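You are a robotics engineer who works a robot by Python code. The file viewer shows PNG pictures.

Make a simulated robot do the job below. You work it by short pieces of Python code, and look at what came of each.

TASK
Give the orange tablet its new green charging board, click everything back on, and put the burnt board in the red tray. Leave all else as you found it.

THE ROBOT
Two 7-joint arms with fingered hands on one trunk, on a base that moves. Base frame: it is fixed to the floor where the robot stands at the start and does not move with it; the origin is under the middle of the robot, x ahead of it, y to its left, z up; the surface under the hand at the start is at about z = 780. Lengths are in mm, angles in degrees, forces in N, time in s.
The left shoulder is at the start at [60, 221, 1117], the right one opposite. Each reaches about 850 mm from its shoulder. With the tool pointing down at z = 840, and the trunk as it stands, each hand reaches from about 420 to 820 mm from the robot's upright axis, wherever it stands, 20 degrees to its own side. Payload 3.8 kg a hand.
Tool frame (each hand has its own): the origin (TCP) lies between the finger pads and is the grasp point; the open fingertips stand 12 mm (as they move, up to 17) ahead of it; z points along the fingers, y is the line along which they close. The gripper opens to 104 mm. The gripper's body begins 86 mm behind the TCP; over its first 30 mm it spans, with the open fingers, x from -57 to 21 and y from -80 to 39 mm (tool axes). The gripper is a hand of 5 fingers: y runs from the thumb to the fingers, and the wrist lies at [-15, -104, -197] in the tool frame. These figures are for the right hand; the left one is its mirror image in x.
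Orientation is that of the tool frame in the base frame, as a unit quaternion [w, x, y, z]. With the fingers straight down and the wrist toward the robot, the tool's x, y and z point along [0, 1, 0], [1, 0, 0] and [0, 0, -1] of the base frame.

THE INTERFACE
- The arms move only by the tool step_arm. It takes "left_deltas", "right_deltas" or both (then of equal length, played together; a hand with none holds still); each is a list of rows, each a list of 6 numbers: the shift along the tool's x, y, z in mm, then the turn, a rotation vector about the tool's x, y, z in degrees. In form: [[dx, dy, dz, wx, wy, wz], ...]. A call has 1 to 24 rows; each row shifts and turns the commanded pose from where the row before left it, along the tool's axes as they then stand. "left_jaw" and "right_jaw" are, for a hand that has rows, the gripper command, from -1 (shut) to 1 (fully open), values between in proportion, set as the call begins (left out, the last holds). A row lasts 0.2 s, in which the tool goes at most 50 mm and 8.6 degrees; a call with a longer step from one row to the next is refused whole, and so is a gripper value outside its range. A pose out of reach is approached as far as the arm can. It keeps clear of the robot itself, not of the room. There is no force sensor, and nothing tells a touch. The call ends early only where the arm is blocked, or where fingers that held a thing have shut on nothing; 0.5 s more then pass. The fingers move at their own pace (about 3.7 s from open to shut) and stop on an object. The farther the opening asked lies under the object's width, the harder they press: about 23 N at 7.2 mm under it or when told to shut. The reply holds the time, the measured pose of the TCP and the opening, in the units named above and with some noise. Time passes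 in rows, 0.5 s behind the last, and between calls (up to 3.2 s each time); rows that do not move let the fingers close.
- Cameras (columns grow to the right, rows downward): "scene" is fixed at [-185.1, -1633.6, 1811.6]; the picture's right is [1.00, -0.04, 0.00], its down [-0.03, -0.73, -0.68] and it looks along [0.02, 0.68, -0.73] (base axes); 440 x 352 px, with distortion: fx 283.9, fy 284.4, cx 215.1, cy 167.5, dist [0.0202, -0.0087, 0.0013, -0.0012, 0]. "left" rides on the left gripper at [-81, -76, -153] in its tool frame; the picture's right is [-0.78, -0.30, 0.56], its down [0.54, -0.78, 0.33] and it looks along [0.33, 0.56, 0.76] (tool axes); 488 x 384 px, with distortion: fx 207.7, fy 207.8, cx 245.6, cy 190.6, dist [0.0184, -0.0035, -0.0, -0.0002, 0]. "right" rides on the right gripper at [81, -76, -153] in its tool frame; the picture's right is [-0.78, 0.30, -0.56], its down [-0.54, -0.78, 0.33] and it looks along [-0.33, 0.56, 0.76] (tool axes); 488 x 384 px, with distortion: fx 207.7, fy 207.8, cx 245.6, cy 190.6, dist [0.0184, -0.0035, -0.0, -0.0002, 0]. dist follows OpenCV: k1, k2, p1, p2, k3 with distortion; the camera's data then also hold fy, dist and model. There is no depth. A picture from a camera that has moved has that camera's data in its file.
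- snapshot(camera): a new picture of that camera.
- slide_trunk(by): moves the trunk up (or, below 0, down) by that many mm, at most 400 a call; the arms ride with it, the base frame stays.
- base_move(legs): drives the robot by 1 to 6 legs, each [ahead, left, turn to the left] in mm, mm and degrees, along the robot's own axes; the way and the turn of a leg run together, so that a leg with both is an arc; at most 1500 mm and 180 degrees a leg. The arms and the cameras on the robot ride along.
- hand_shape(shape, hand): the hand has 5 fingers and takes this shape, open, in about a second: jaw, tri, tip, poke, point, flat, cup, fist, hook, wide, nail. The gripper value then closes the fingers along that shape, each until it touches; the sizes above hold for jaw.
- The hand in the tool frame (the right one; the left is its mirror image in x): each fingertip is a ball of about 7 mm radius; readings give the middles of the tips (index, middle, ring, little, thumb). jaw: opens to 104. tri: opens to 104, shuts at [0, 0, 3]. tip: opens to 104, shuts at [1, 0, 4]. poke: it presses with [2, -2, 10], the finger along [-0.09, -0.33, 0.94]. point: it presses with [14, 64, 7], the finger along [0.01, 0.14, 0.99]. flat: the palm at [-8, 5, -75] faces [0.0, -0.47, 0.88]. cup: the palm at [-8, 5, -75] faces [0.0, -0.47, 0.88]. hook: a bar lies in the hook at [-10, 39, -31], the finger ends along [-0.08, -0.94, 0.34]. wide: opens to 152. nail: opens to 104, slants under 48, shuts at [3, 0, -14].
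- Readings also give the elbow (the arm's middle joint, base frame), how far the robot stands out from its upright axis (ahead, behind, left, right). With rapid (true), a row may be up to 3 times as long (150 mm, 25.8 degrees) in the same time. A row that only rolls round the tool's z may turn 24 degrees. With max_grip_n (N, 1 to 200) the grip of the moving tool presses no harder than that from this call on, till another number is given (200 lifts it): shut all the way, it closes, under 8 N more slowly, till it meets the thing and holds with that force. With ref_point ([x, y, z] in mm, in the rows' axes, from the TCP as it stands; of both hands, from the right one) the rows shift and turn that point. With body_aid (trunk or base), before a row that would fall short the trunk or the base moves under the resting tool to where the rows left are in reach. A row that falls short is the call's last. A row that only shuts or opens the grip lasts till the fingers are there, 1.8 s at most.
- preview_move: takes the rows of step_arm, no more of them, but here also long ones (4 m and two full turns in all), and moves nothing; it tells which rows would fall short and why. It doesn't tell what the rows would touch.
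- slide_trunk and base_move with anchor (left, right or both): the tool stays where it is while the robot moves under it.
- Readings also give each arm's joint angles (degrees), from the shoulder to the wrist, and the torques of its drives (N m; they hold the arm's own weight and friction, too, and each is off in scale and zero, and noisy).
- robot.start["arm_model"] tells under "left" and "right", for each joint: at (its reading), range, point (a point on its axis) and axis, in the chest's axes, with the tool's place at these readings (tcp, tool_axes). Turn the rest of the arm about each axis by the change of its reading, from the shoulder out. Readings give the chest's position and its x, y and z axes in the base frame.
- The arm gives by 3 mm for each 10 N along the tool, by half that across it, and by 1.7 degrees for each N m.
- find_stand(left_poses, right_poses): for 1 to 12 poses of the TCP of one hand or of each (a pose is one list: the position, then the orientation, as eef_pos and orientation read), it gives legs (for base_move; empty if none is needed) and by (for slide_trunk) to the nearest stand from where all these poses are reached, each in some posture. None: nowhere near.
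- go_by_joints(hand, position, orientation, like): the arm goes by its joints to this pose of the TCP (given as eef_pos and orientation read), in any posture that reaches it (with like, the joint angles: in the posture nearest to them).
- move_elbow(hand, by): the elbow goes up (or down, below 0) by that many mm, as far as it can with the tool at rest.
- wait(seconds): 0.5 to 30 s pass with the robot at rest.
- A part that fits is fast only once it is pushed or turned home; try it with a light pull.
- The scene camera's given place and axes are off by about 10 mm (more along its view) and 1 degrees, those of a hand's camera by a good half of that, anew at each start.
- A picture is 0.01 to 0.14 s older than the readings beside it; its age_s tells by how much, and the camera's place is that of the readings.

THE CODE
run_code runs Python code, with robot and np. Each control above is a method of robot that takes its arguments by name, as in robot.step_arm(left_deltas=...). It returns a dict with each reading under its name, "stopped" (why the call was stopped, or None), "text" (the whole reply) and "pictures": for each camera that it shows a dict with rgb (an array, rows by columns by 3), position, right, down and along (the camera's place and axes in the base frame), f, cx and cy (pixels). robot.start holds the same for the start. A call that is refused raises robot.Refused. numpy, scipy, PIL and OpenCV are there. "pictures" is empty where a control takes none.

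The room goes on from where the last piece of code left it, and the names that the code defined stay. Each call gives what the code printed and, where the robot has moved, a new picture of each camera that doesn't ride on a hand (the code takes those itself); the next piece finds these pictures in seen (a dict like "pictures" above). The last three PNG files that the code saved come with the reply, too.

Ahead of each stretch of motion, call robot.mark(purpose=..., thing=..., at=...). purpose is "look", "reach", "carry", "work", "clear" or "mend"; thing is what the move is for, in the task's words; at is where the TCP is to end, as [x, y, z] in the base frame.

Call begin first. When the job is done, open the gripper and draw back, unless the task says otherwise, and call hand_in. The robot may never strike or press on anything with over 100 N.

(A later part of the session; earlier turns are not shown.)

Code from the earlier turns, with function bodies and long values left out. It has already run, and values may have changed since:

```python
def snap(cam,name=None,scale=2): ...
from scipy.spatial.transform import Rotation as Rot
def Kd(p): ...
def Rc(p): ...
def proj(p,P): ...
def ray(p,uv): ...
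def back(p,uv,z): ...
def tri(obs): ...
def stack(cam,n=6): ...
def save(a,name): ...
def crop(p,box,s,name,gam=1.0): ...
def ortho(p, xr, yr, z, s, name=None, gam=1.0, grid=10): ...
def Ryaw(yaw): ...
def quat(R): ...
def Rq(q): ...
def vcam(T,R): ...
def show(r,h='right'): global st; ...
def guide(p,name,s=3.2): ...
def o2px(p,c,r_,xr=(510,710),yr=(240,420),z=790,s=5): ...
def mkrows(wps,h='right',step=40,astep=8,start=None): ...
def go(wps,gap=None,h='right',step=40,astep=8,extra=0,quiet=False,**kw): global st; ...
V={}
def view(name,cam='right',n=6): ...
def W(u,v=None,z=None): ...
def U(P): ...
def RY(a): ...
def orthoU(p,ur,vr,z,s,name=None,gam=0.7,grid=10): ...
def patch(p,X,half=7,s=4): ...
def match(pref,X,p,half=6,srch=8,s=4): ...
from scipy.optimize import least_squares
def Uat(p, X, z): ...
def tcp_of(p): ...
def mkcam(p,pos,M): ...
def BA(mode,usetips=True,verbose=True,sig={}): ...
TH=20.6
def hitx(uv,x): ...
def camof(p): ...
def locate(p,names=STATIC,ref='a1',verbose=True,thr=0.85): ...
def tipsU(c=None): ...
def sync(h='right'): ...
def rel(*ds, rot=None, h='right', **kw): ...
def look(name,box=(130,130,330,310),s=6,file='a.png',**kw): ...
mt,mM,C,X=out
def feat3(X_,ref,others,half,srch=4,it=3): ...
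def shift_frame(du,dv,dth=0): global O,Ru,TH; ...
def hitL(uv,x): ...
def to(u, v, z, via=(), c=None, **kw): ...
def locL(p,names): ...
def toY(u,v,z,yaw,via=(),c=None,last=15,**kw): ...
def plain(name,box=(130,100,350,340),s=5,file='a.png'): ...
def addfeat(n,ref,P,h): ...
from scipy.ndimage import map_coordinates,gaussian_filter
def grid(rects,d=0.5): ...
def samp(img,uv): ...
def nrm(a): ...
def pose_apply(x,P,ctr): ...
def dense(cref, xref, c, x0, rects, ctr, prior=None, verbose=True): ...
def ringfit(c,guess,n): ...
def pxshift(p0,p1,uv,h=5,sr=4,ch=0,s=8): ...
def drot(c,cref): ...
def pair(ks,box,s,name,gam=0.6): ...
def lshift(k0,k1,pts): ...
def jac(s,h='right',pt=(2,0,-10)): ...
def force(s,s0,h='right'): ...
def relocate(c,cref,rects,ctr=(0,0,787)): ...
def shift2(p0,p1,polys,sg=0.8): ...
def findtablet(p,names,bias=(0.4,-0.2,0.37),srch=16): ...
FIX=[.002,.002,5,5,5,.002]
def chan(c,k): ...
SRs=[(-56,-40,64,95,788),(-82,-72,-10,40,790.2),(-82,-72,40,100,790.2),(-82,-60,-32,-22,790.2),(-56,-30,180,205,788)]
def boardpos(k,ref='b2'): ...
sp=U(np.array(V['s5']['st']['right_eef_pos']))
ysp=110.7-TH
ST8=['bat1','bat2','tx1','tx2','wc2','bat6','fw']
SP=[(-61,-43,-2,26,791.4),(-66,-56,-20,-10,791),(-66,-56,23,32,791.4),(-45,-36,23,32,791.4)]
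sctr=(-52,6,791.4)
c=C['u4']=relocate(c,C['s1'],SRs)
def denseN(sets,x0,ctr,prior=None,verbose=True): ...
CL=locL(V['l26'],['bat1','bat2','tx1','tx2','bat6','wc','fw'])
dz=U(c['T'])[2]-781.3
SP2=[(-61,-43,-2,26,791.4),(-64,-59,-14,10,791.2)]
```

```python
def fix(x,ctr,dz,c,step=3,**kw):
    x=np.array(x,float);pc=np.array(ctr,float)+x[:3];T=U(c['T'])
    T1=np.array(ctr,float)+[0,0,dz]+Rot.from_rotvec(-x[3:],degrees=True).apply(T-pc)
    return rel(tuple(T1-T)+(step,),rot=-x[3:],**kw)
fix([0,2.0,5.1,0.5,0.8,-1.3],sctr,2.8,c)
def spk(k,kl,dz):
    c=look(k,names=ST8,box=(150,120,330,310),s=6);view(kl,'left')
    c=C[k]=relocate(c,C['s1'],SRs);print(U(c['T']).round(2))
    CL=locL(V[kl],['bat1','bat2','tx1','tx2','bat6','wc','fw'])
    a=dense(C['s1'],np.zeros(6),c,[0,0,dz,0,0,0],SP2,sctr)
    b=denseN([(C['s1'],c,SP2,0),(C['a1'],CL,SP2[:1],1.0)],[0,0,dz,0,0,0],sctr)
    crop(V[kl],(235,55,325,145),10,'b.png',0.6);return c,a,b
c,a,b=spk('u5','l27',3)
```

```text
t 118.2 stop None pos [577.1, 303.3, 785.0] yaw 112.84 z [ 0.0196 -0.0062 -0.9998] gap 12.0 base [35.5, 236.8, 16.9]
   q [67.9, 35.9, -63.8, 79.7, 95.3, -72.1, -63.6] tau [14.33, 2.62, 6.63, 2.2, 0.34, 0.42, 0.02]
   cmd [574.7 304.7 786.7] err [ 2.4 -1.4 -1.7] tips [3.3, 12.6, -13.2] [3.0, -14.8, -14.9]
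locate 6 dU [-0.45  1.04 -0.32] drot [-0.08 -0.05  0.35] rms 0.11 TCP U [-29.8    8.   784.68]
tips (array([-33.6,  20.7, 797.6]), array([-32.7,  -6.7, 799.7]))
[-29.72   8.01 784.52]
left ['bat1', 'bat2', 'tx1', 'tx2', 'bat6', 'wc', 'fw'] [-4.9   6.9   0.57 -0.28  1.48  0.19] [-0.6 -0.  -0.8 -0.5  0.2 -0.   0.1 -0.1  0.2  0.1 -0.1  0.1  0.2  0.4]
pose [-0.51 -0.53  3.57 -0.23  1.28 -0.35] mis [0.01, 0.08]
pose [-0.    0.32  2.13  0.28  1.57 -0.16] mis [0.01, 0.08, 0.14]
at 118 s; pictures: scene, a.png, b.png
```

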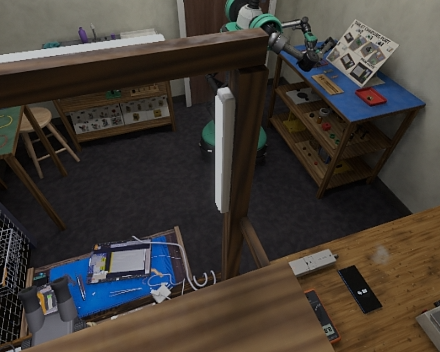

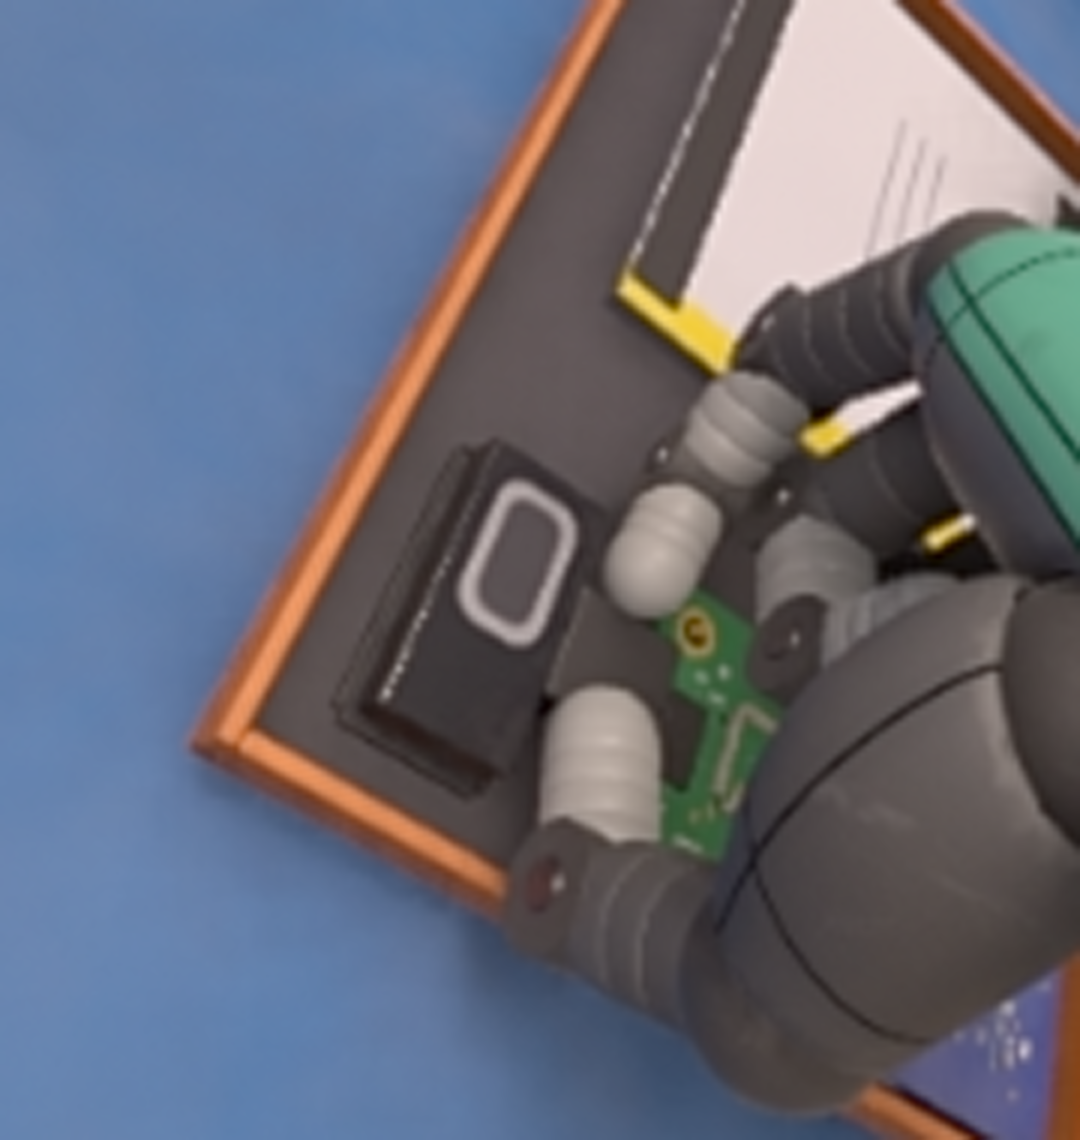

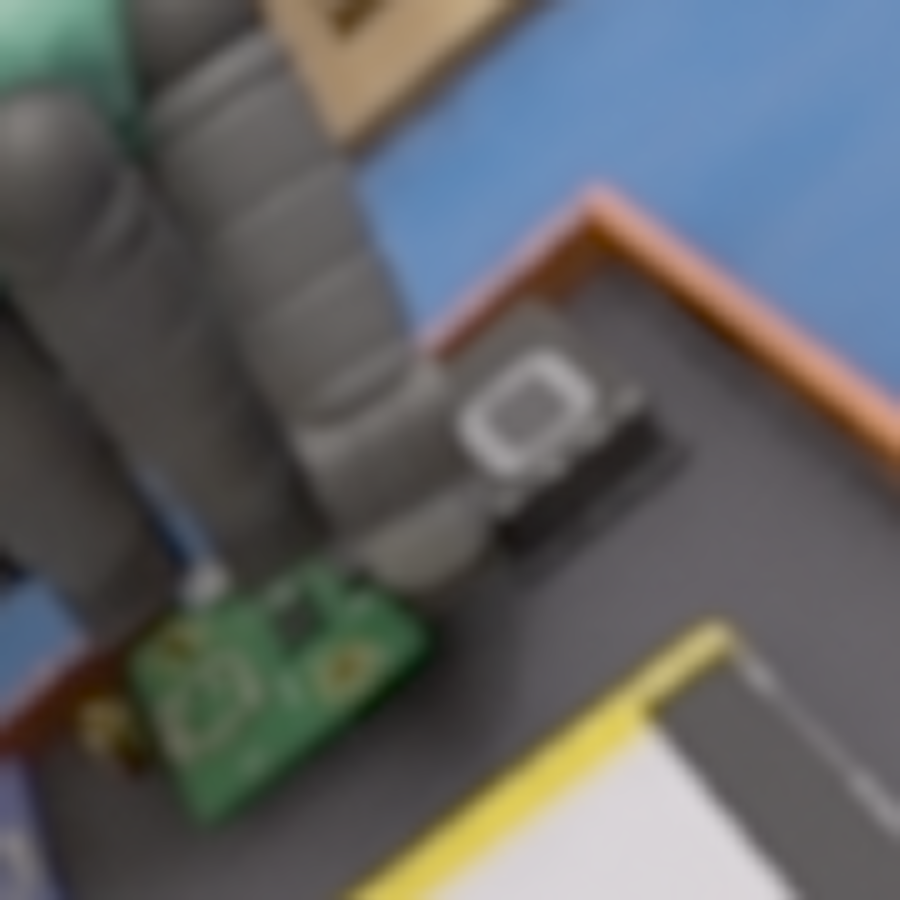

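```python
rel((0.2,0,-5,1.25))
c,a,b=spk('u6','l28',0.3);print(force(st,V['u5']['st']))
dense(C['s1'],np.zeros(6),c,np.zeros(6),SP2,sctr,prior=FIX)
```

```text
t 119.3 stop None pos [577.3, 304.5, 782.3] yaw 112.84 z [ 0.0196 -0.0062 -0.9998] gap 12.5 base [35.5, 236.8, 16.9]
   q [67.8, 35.7, -63.8, 79.2, 95.2, -72.0, -64.0] tau [12.16, 3.3, 5.49, 2.29, 0.02, 0.16, -0.03]
   cmd [574.9 304.8 781.7] err [ 2.4 -0.3  0.6] tips [3.3, 12.6, -13.2] [3.0, -14.8, -14.9]
locate 6 dU [-0.46  0.08  0.08] drot [-0.03  0.02  0.32] rms 0.08 TCP U [-29.18   8.08 782.38]
tips (array([-33. ,  20.8, 795.3]), array([-32. ,  -6.6, 797.4]))
[-29.14   8.06 782.35]
left ['bat1', 'bat2', 'tx1', 'tx2', 'bat6', 'wc', 'fw'] [-4.97  6.92  0.57 -0.28  1.49  0.16] [-0.6 -0.1 -0.8 -0.5  0.2 -0.   0.1 -0.1  0.3  0.1 -0.1  0.1  0.2  0.4]
pose [ 0.4  -0.35  4.2  -1.52  6.25 -0.46] mis [0.01, 0.11]
pose [ 0.88  0.46  2.9  -0.92  6.39 -0.18] mis [0.01, 0.1, 0.14]
[-0.6 -0.2 -3.4]
pose [ 2.46  2.08 -0.   -0.    0.    0.57] mis [0.04, 0.11]
at 119 s; pictures: scene, a.png, b.png
```

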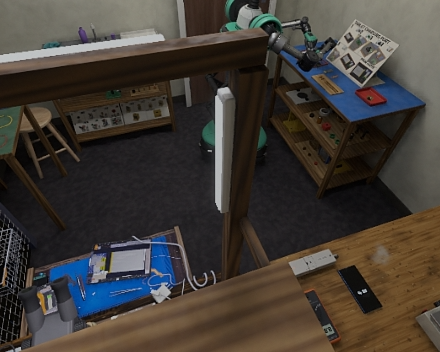

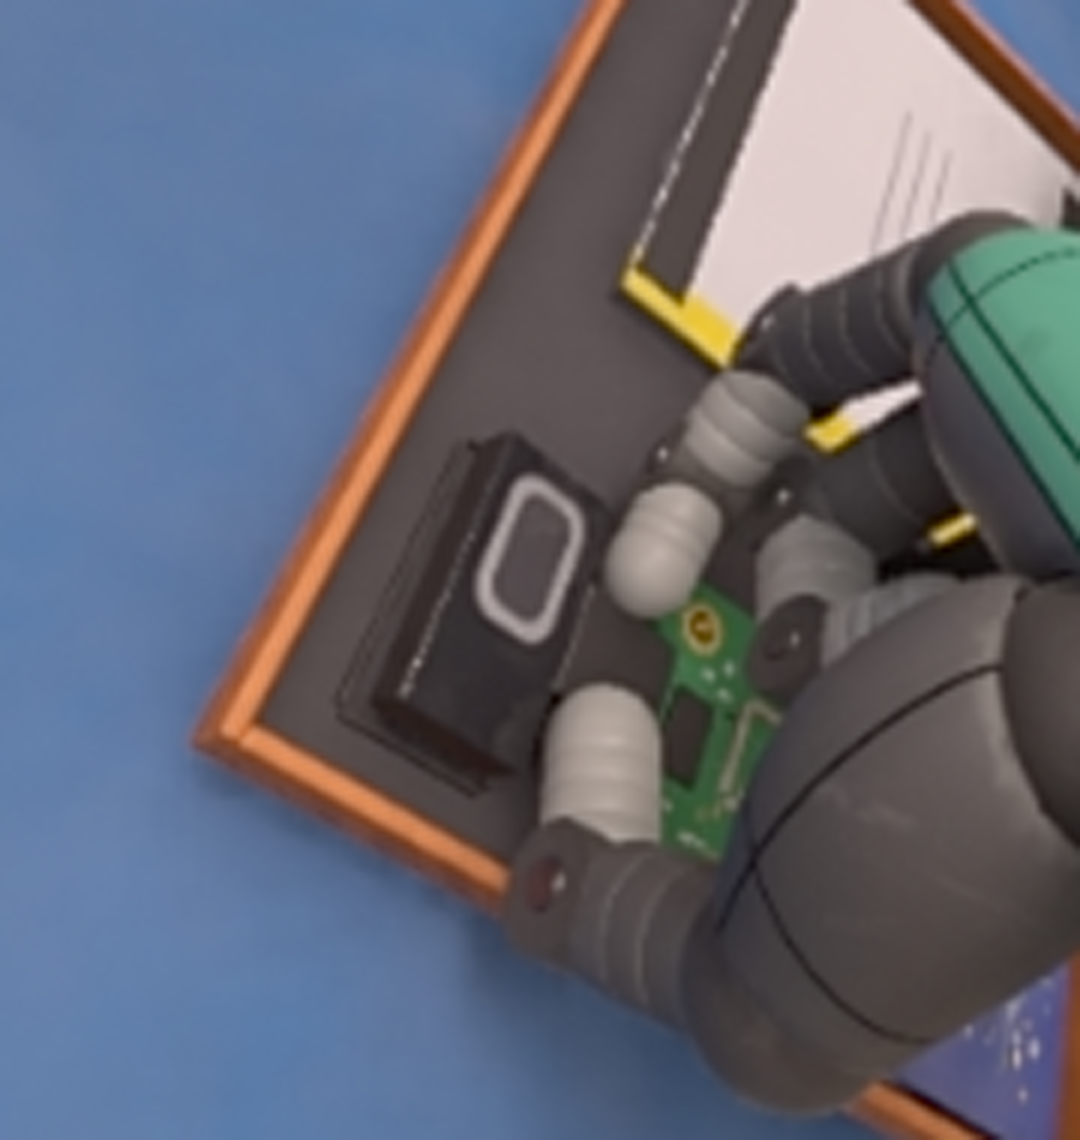

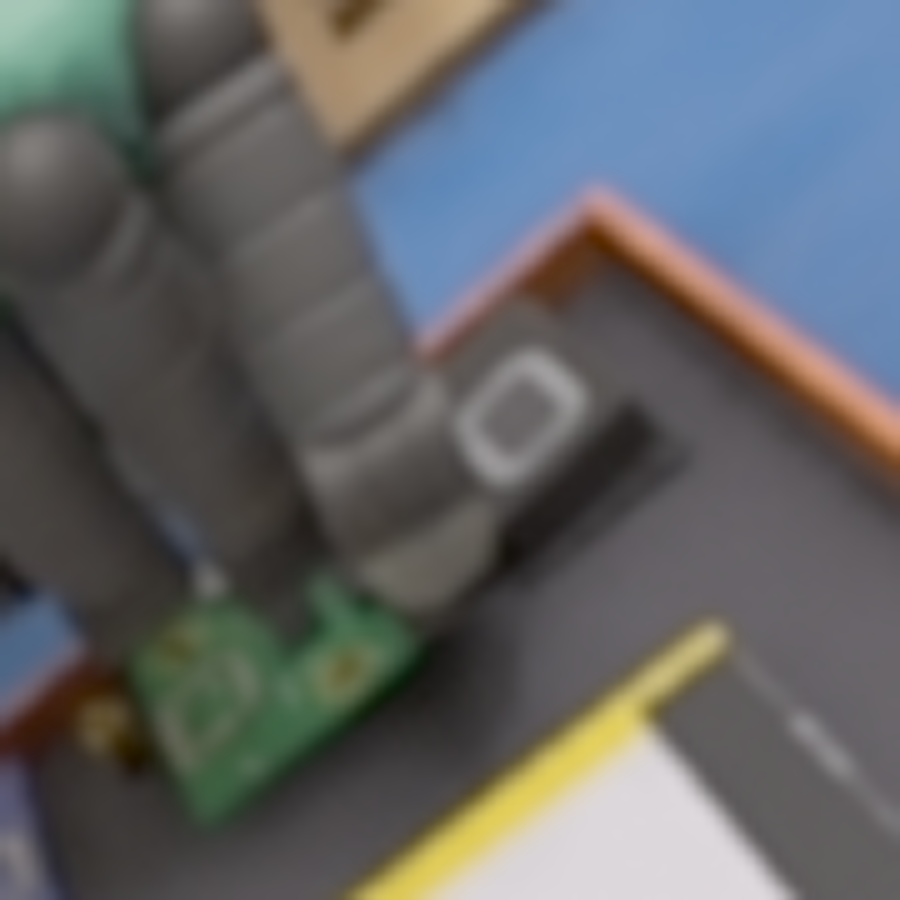

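```python
def enh(a,lo=40,hi=125): return (a.astype(float)-lo)*255/(hi-lo)
save(np.vstack([np.hstack([enh(orthoU(C[k],(-72,-32),(-25,37),785,11,grid=5)) for k in ks]) for ks in (('p4','q6'),('s5','u3'))]),'a.png')
save(np.vstack([np.hstack([enh(orthoU(C[k],(-72,-32),(-25,37),785,11,grid=5),10,120) for k in ks]) for ks in (('s1','f2'),('u5','u6'))]),'b.png')
for k in ('p4','q6','s5','u3','s1','f2','u6'): print(k,U(C[k]['position']).round())
```

```text
p4 [-95.  73. 933.]
q6 [-103.   92.  956.]
s5 [-118. -162.  935.]
u3 [-126. -148.  958.]
s1 [-116.  -70.  950.]
f2 [-55. -71. 937.]
u6 [-117.  -71.  938.]
at 119 s; pictures: a.png, b.png
```

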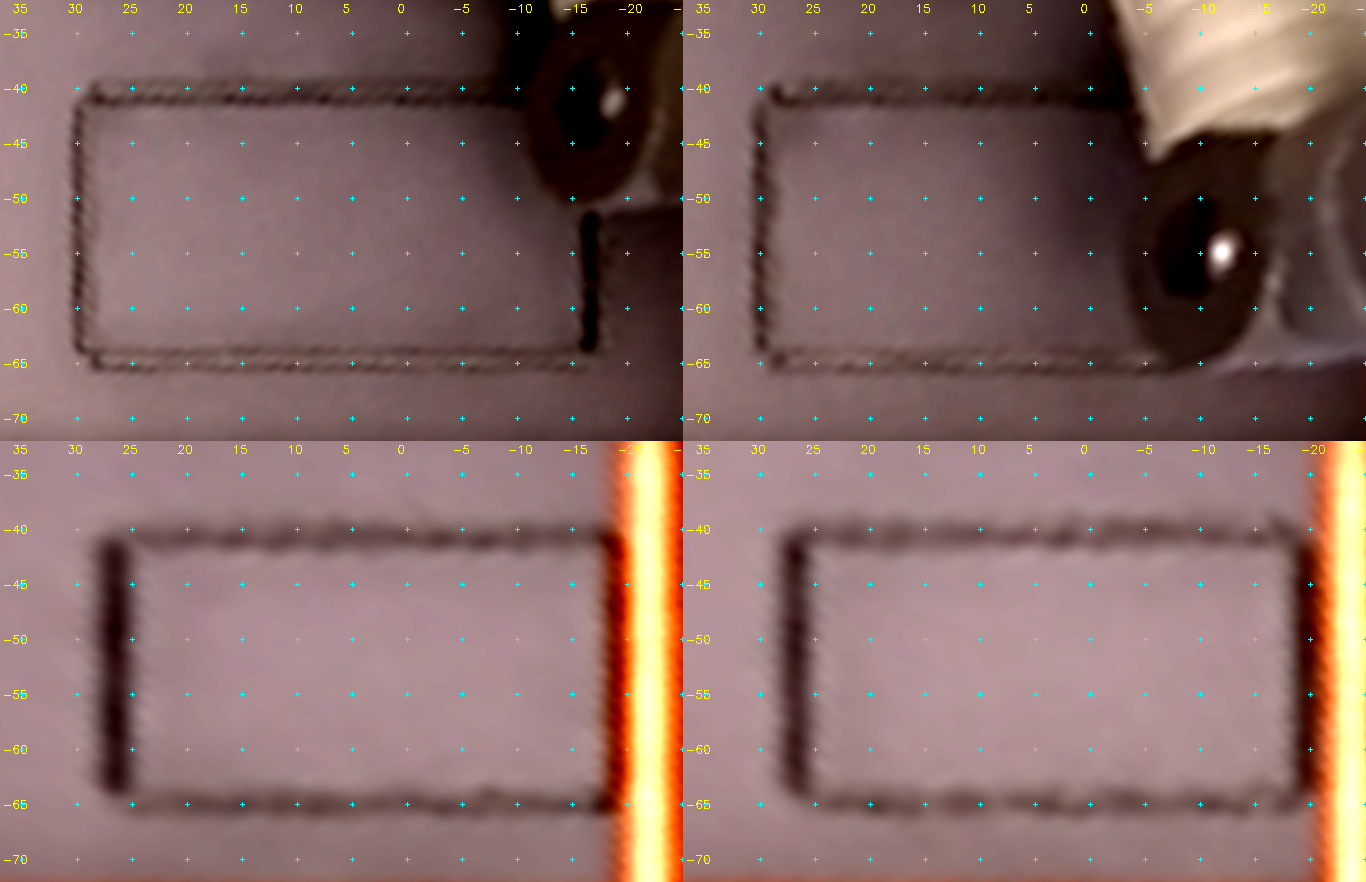

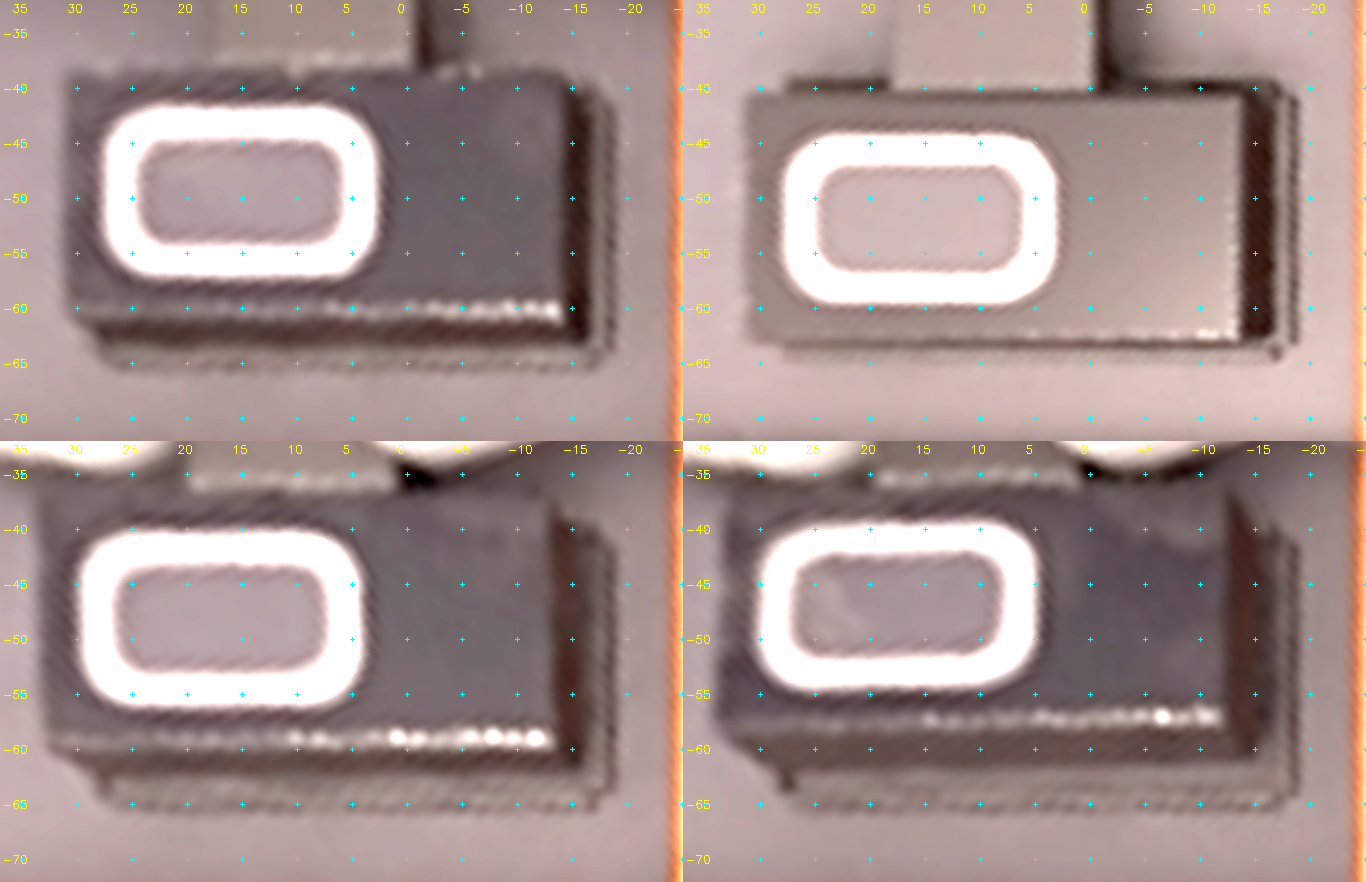

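```python
robot.mark(purpose="mend",thing="speaker: off the rim, into its cradle",at=W(-30.5,8,781).round().tolist())
rel((-0.3,0,4.5,2.3),(-1.0,0,0.8))
c,a,b=spk('u7','l29',3.5);print(force(st,V['u5']['st']))
save(np.hstack([enh(orthoU(C[k],(-72,-32),(-25,37),785,11,grid=5),10,120) for k in ('u5','u7')]),'b.png')
```

```text
t 120.2 stop None pos [575.5, 304.4, 784.6] yaw 112.84 z [ 0.02   -0.0082 -0.9998] gap 11.9 base [35.5, 236.8, 16.9]
   q [67.8, 36.0, -63.7, 80.0, 95.1, -72.1, -63.4] tau [15.46, 1.91, 7.27, 2.71, 0.58, 0.43, 0.08]
   cmd [573.7 304.3 787. ] err [ 1.8  0.1 -2.4] tips [3.3, 12.6, -13.2] [3.0, -14.8, -14.9]
locate 6 dU [ 0.33 -1.21 -1.69] drot [0.5  0.11 0.44] rms 0.1 TCP U [-30.1    7.36 782.91]
tips (array([-33.9,  20. , 796. ]), array([-32.9,  -7.4, 797.9]))
[-29.82   7.67 782.22]
left ['bat1', 'bat2', 'tx1', 'tx2', 'bat6', 'wc', 'fw'] [-4.04  5.34  1.18 -0.87  1.19  0.04] [-0.6 -0.  -0.8 -0.5  0.2 -0.   0.1 -0.1  0.3  0.1 -0.1  0.1  0.2  0.4]
pose [-0.42 -0.4   0.97 -1.75  1.31 -0.1 ] mis [0.01, 0.03]
pose [-0.04  0.21 -0.11 -1.05  1.43  0.25] mis [0.01, 0.03, 0.12]
[-0.4  0.1  2.3]
at 120 s; pictures: scene, a.png, b.png
```

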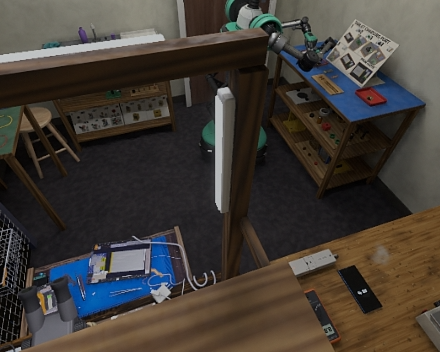

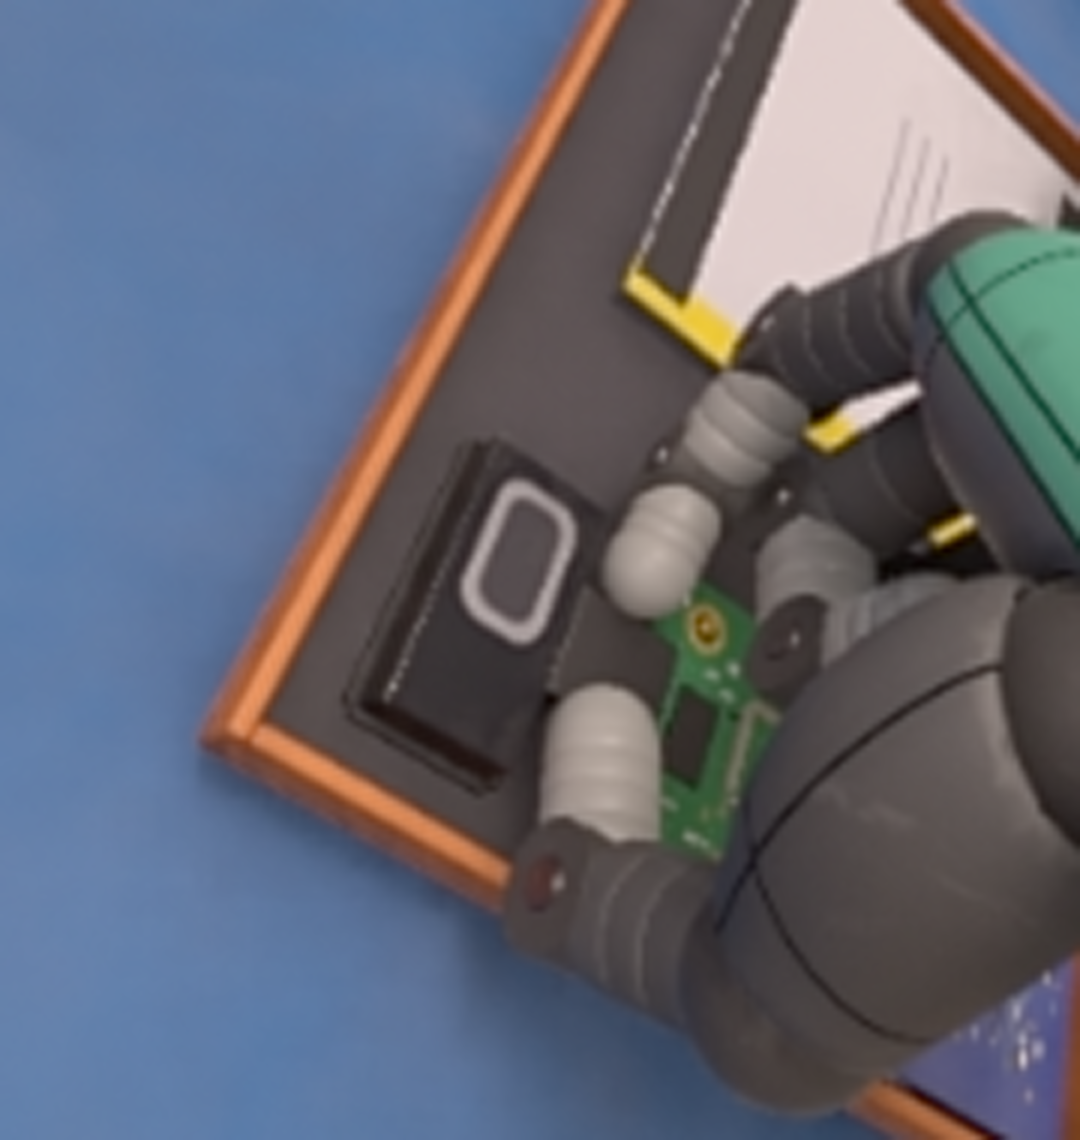

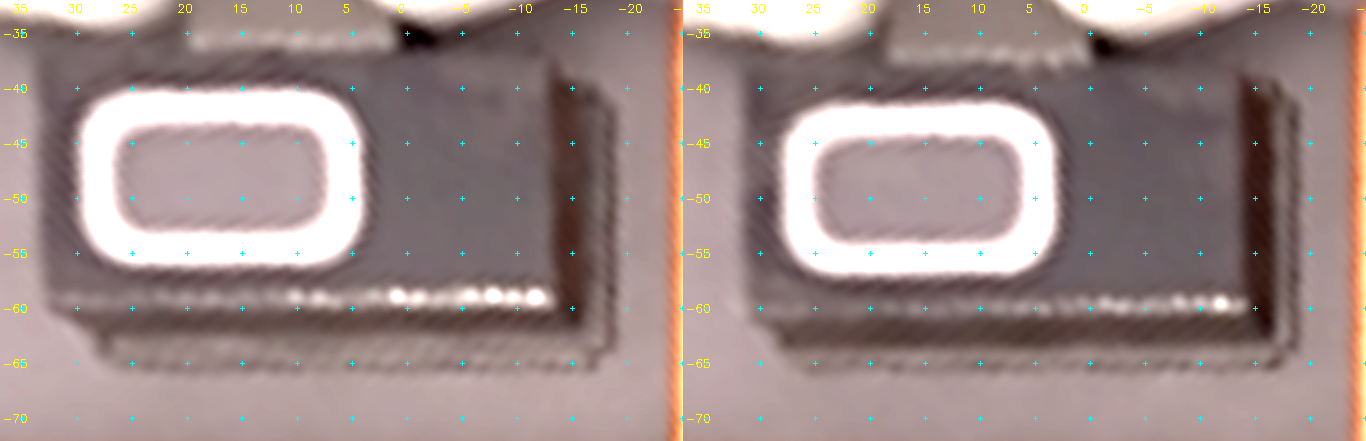

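```python
robot.mark(purpose="work",thing="speaker: press home",at=W(-30,7.5,781).round().tolist())
rel((0.5,0,-6,1.5))
c,a,b=spk('u8','l30',0);print(force(st,V['u5']['st']))
robot.mark(purpose="clear",thing="speaker",at=W(-30,7.5,795).round().tolist())
rel((0,0,0.8),(0,0,0.8),(0,0,0.8),(0,0,0.6),gap=25,quiet=True,extra=1)
rel((0,0,11,5.5),quiet=True)
c,a,b=spk('u9','l31',0)
dense(C['s1'],np.zeros(6),c,np.zeros(6),SP2,sctr,prior=FIX)
save(np.hstack([enh(orthoU(C[k],(-72,-15),(-25,37),785,11,grid=5),10,120) for k in ('s1','u9')]),'c.png')
```

```text
t 121.2 stop None pos [575.9, 303.8, 781.4] yaw 112.84 z [ 0.0196 -0.0062 -0.9998] gap 12.0 base [35.5, 236.7, 16.9]
   q [67.5, 35.9, -63.7, 79.6, 95.1, -71.9, -63.8] tau [13.13, 1.81, 5.65, 1.92, 0.11, 0.72, -0.07]
   cmd [574.2 304.5 781. ] err [ 1.7 -0.7  0.4] tips [3.3, 12.6, -13.2] [3.0, -14.8, -14.9]
locate 6 dU [ 0.55 -0.07  0.43] drot [-0.02 -0.    0.43] rms 0.03 TCP U [-29.73   7.8  781.83]
tips (array([-33.6,  20.5, 794.8]), array([-32.6,  -6.9, 796.9]))
[-29.71   7.72 781.9 ]
left ['bat1', 'bat2', 'tx1', 'tx2', 'bat6', 'wc', 'fw'] [-4.75  6.96  0.68 -0.26  1.39  0.04] [-0.5 -0.1 -0.8 -0.5  0.2  0.   0.1 -0.1  0.2  0.1 -0.1  0.   0.2  0.4]
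pose [-0.38 -0.42  0.91 -1.36  1.95 -0.1 ] mis [0.01, 0.03]
pose [-0.03  0.19 -0.09 -1.15  2.01  0.17] mis [0.01, 0.02, 0.13]
[ 1.4  1.5 -3.5]
locate 6 dU [ 0.63 -0.05  0.3 ] drot [-0.08  0.1   0.4 ] rms 0.04 TCP U [-29.85   7.57 793.3 ]
tips (array([-32.6,  28.2, 806.2]), array([-31.4, -13.8, 808.8]))
[-29.68   7.76 793.08]
left ['bat1', 'bat2', 'tx1', 'tx2', 'bat6', 'wc', 'fw'] [-4.98  6.77  0.55 -0.28  1.48  0.  ] [-0.6 -0.1 -0.8 -0.5  0.2 -0.   0.1 -0.1  0.2  0.2 -0.1  0.   0.3  0.4]
pose [ 0.27  0.24 -0.59  0.49 -0.3   0.68] mis [0.0, 0.04]
pose [ 0.09  0.18 -0.24 -0.91  0.15  0.25] mis [0.0, 0.03, 0.11]
pose [ 0.03 -0.06  0.    0.   -0.    0.54] mis [0.0, 0.04]
at 124 s; pictures: scene, a.png, b.png, c.png
```

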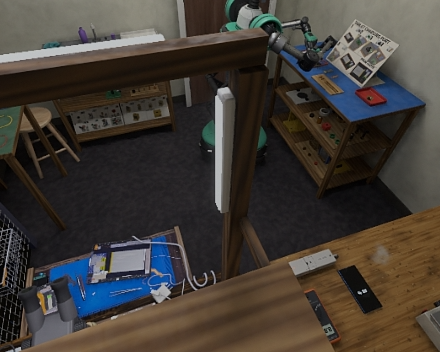

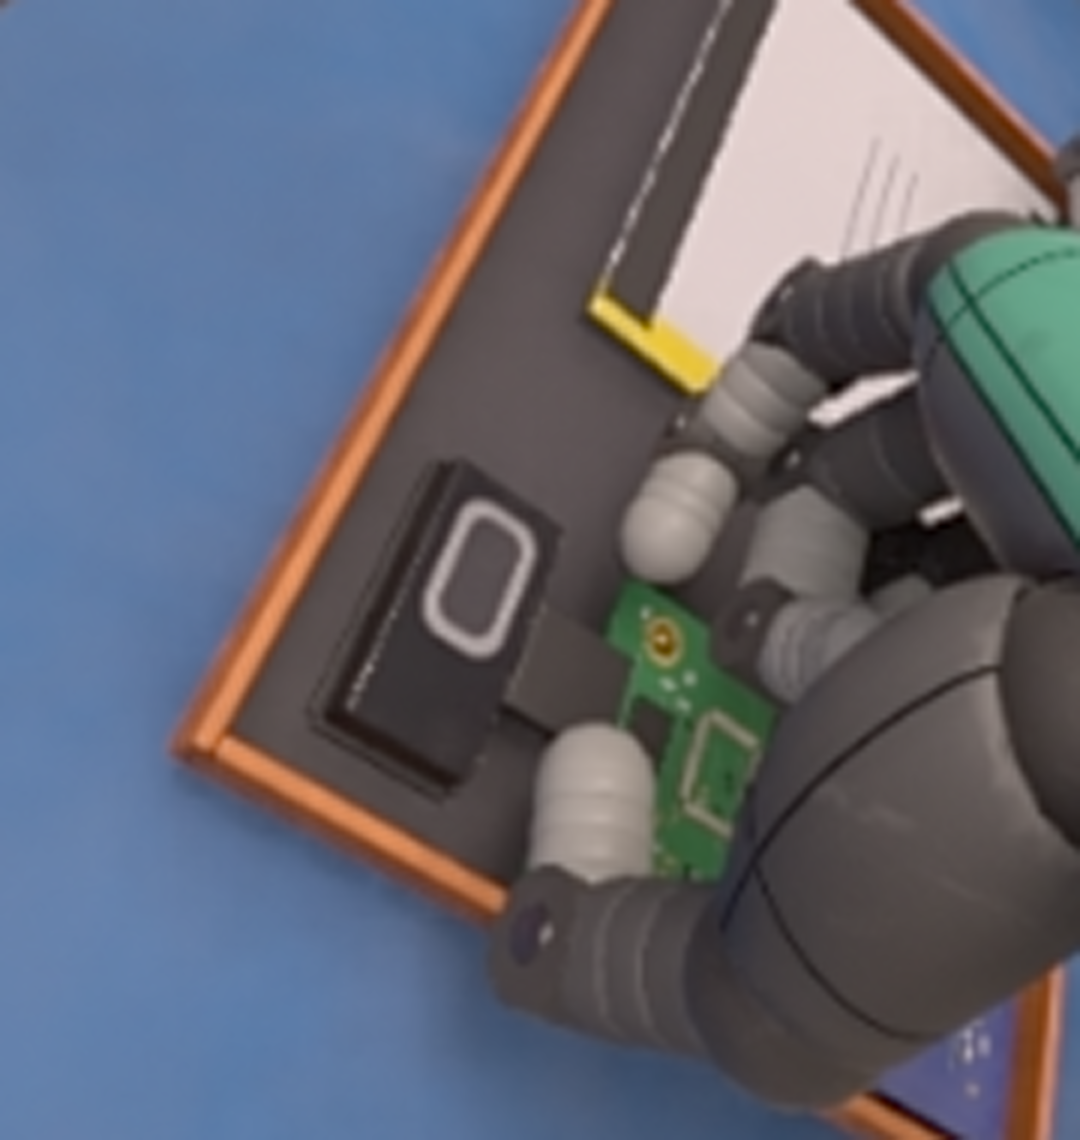

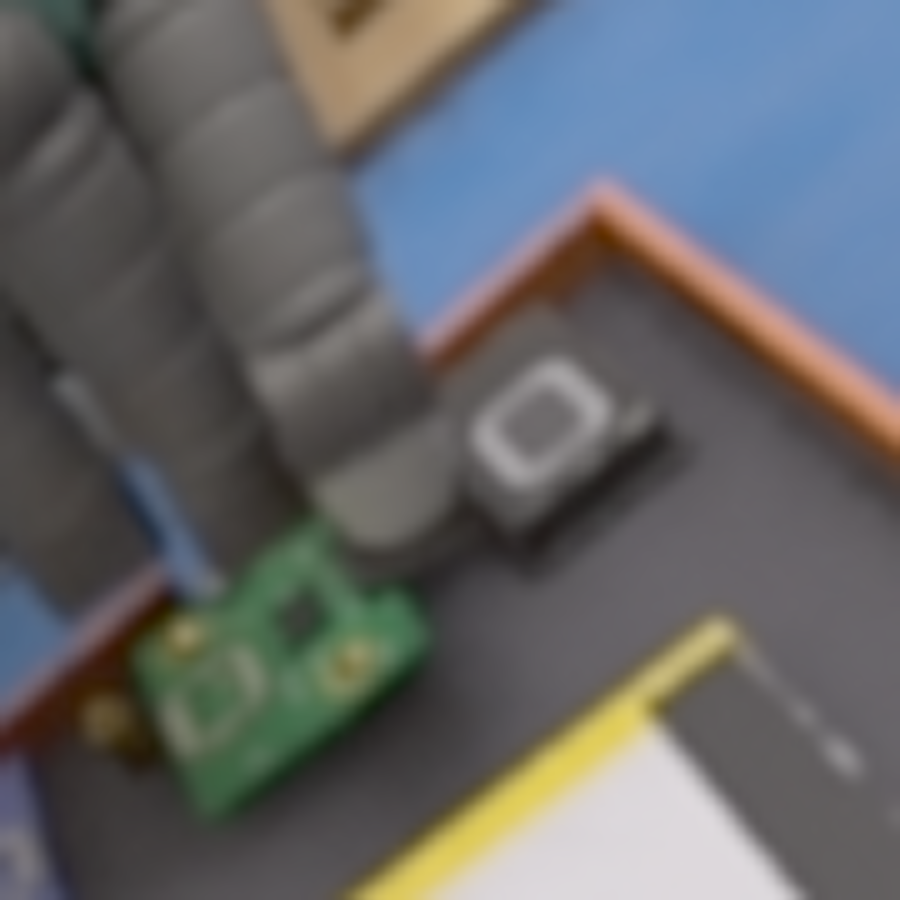

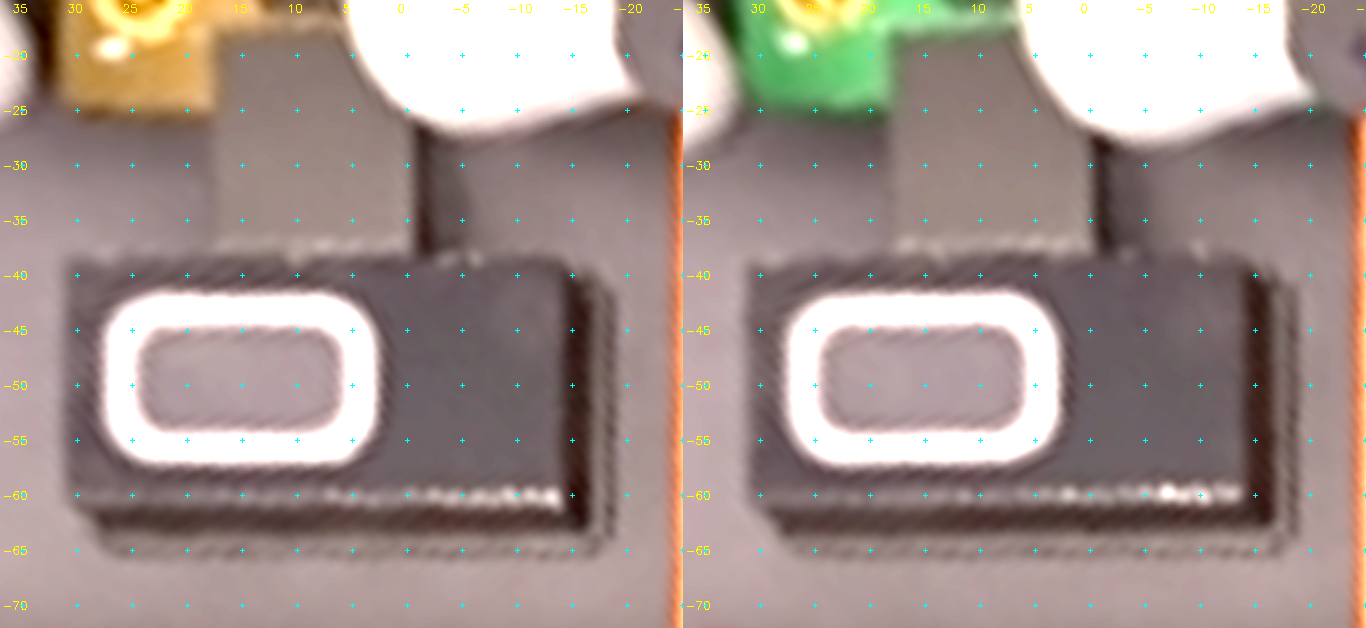

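```python
SP3=SP2+[(-62,-42,-18,-13,791.2),(-38,-30,-6,0,790.3),(-36,-19,11,18,790.3)]
st=robot.wait(seconds=1.0)
c,a,b=spk('u10','l32',0)
for k,R_ in (('s2',SP2),('s3',SP2),('u7',SP2),('u8',SP2),('u9',SP3[:4]),('u10',SP3[:4])):
    q=relocate(C[k],C['s1'],SRs);print(k);dense(C['s1'],np.zeros(6),q,np.zeros(6),R_,sctr,prior=FIX);dense(C['s1'],np.zeros(6),q,np.zeros(6),R_,sctr)
```

```text
locate 6 dU [ 0.66 -0.05  0.27] drot [-0.01  0.02  0.44] rms 0.04 TCP U [-29.9    7.39 793.07]
tips (array([-32.6,  28. , 805.9]), array([-31.4, -14. , 808.6]))
[-29.79   7.47 793.02]
left ['bat1', 'bat2', 'tx1', 'tx2', 'bat6', 'wc', 'fw'] [-4.93  6.8   0.5  -0.26  1.47 -0.  ] [-0.5 -0.1 -0.7 -0.5  0.2  0.   0.1 -0.2  0.2  0.2 -0.1  0.   0.3  0.4]
pose [-0.03 -0.07  0.19 -0.42  0.6   0.35] mis [0.0, 0.05]
pose [ 0.11  0.2  -0.18 -1.05  0.28  0.3 ] mis [0.0, 0.04, 0.11]
s2
pose [ 0.06  0.03 -0.   -0.    0.    0.  ] mis [0.0, 0.04]
pose [ 0.1   0.14 -0.18 -0.79  0.53 -0.35] mis [0.0, 0.04]
s3
pose [ 0.05 -0.1  -0.    0.    0.    0.11] mis [0.01, 0.03]
pose [ 0.55  0.53 -1.23  1.27 -0.14  0.46] mis [0.01, 0.03]
u7
pose [ 0.04  0.09 -0.   -0.    0.    0.59] mis [0.01, 0.04]
pose [-0.42 -0.39  0.97 -1.76  1.27 -0.1 ] mis [0.01, 0.03]
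u8
pose [ 0.08  0.02 -0.   -0.    0.    0.55] mis [0.01, 0.03]
pose [-0.38 -0.42  0.91 -1.36  1.95 -0.1 ] mis [0.01, 0.03]
u9
pose [-0.12  0.24 -0.    0.    0.    0.83] mis [0.01, 0.06, 0.01, 0.09]
pose [ 1.36  1.67 -3.5   2.89  0.06  1.26] mis [0.01, 0.04, 0.02, 0.01]
u10
pose [-0.08  0.24 -0.    0.    0.    0.85] mis [0.01, 0.07, 0.01, 0.11]
pose [ 1.16  1.47 -2.98  2.57  0.76  1.26] mis [0.01, 0.06, 0.02, 0.01]
at 125 s; pictures: scene, a.png, b.png
```

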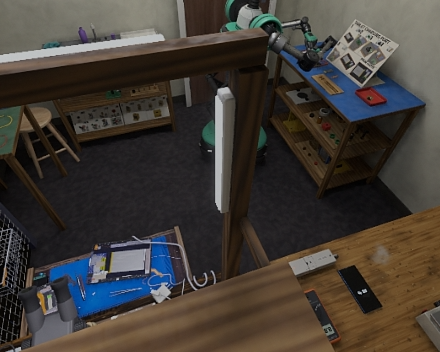

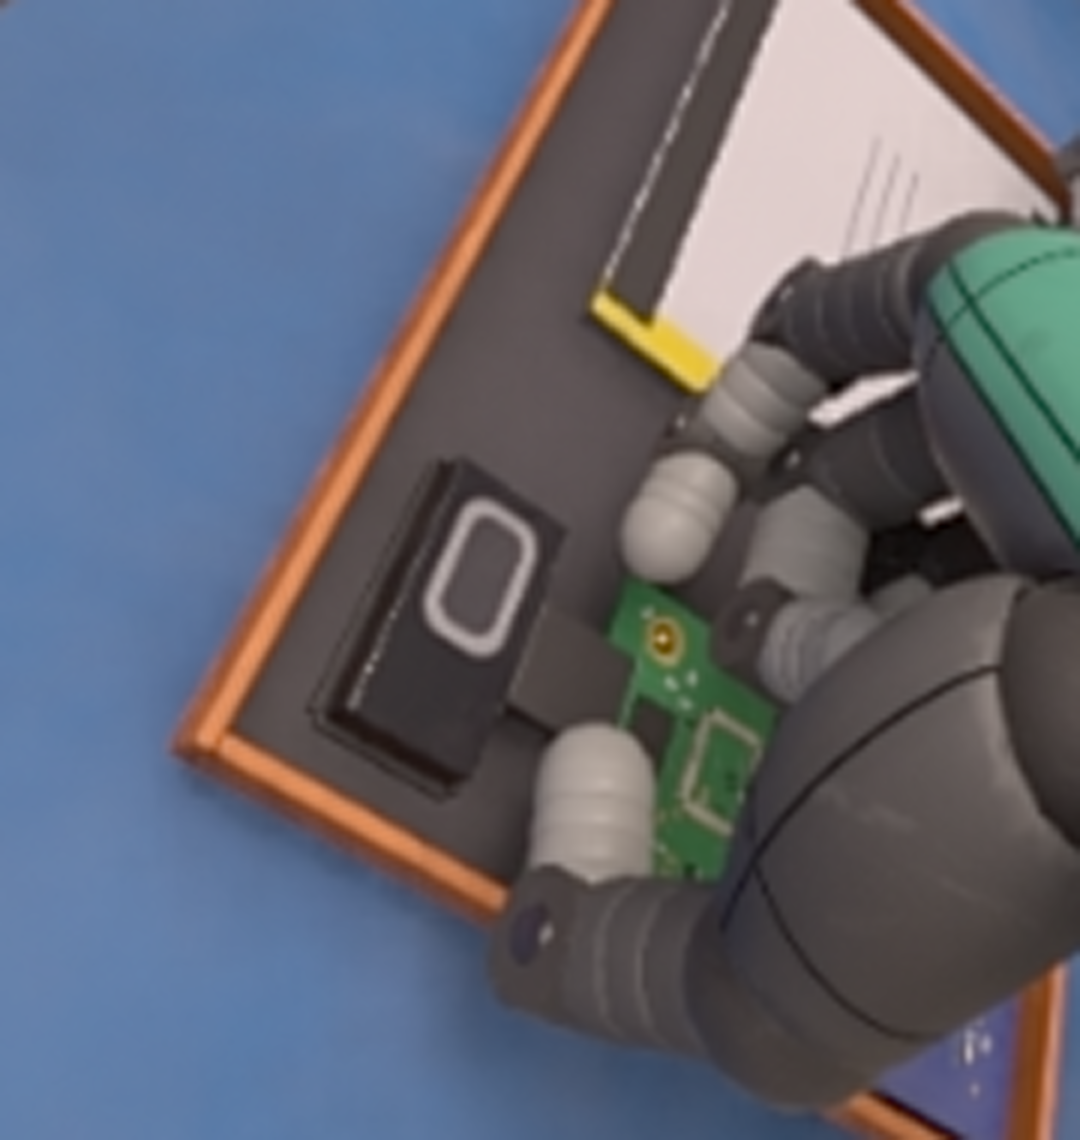

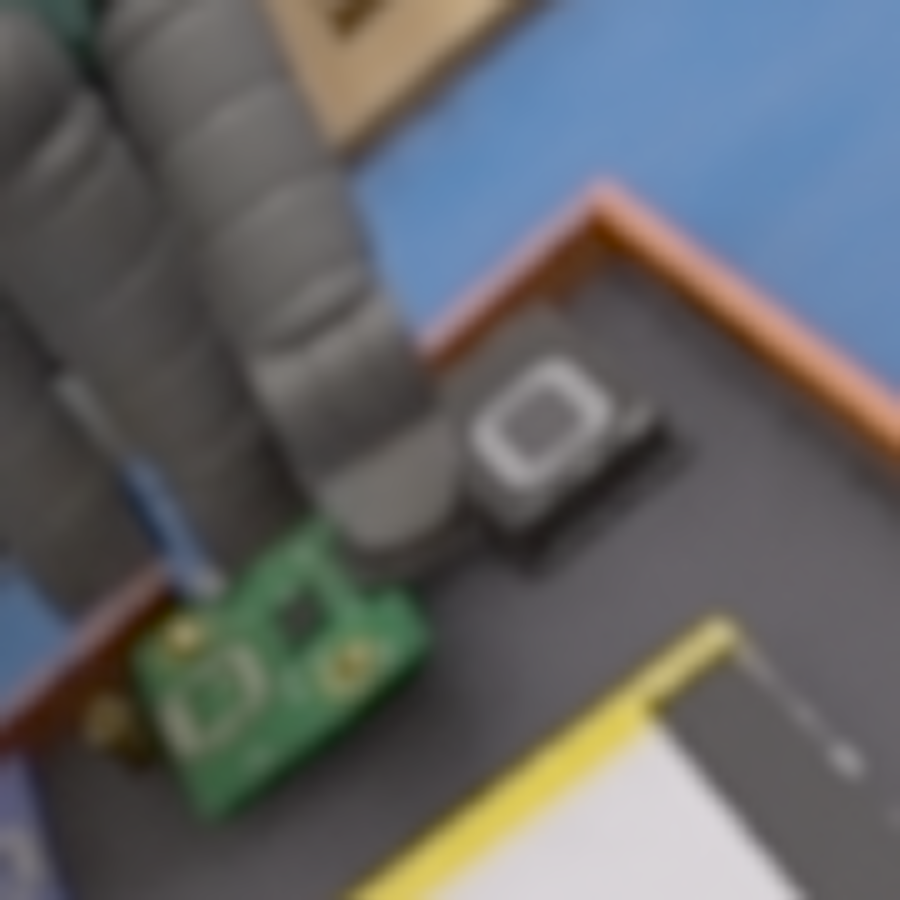

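```python
fp=U(np.array(V['f9']['st']['right_eef_pos']));print(fp)
robot.mark(purpose="reach",thing="ribbon cable",at=W(fp).round().tolist())
toY(fp[0],fp[1],790,ysp,via=[(-25,-15,803,90,25),(fp[0]-5,fp[1]+20,803,ysp,45)],last=13,gap=24)
c=plain('v1',box=(150,100,350,310),s=5)
FP=[(-4.5,10,0,16,791.1),(10,34,-1,17,791),(38,52,0,16,791.1)];fctr=(23.5,7.8,791.1)
save(np.hstack([orthoU(C['f2'],(-15,60),(-15,30),791.1,11),orthoU(c,(-15,60),(round(fp[1])-25,round(fp[1])+20),783.5,11)]),'b.png')
```

```text
[  26.4938889  -186.01444252  774.6       ]
t 127.4 stop None pos [698.4, 141.3, 790.5] yaw 110.73 z [ 0.0023 -0.0016 -1.    ] gap 24.6 base [35.5, 236.8, 16.9]
   q [76.2, 34.1, -58.3, 39.6, 100.8, -88.2, -95.0] tau [16.15, 3.54, 4.49, 2.44, 0.48, 0.01, 0.03]
   cmd [698.1 145.6 792. ] err [ 0.3 -4.3 -1.5] tips [2.0, 20.5, -13.2] [2.5, -20.5, -14.9]
TCP U [  23.4 -188.4  790.5]
at 127 s; pictures: scene, a.png, b.png
```

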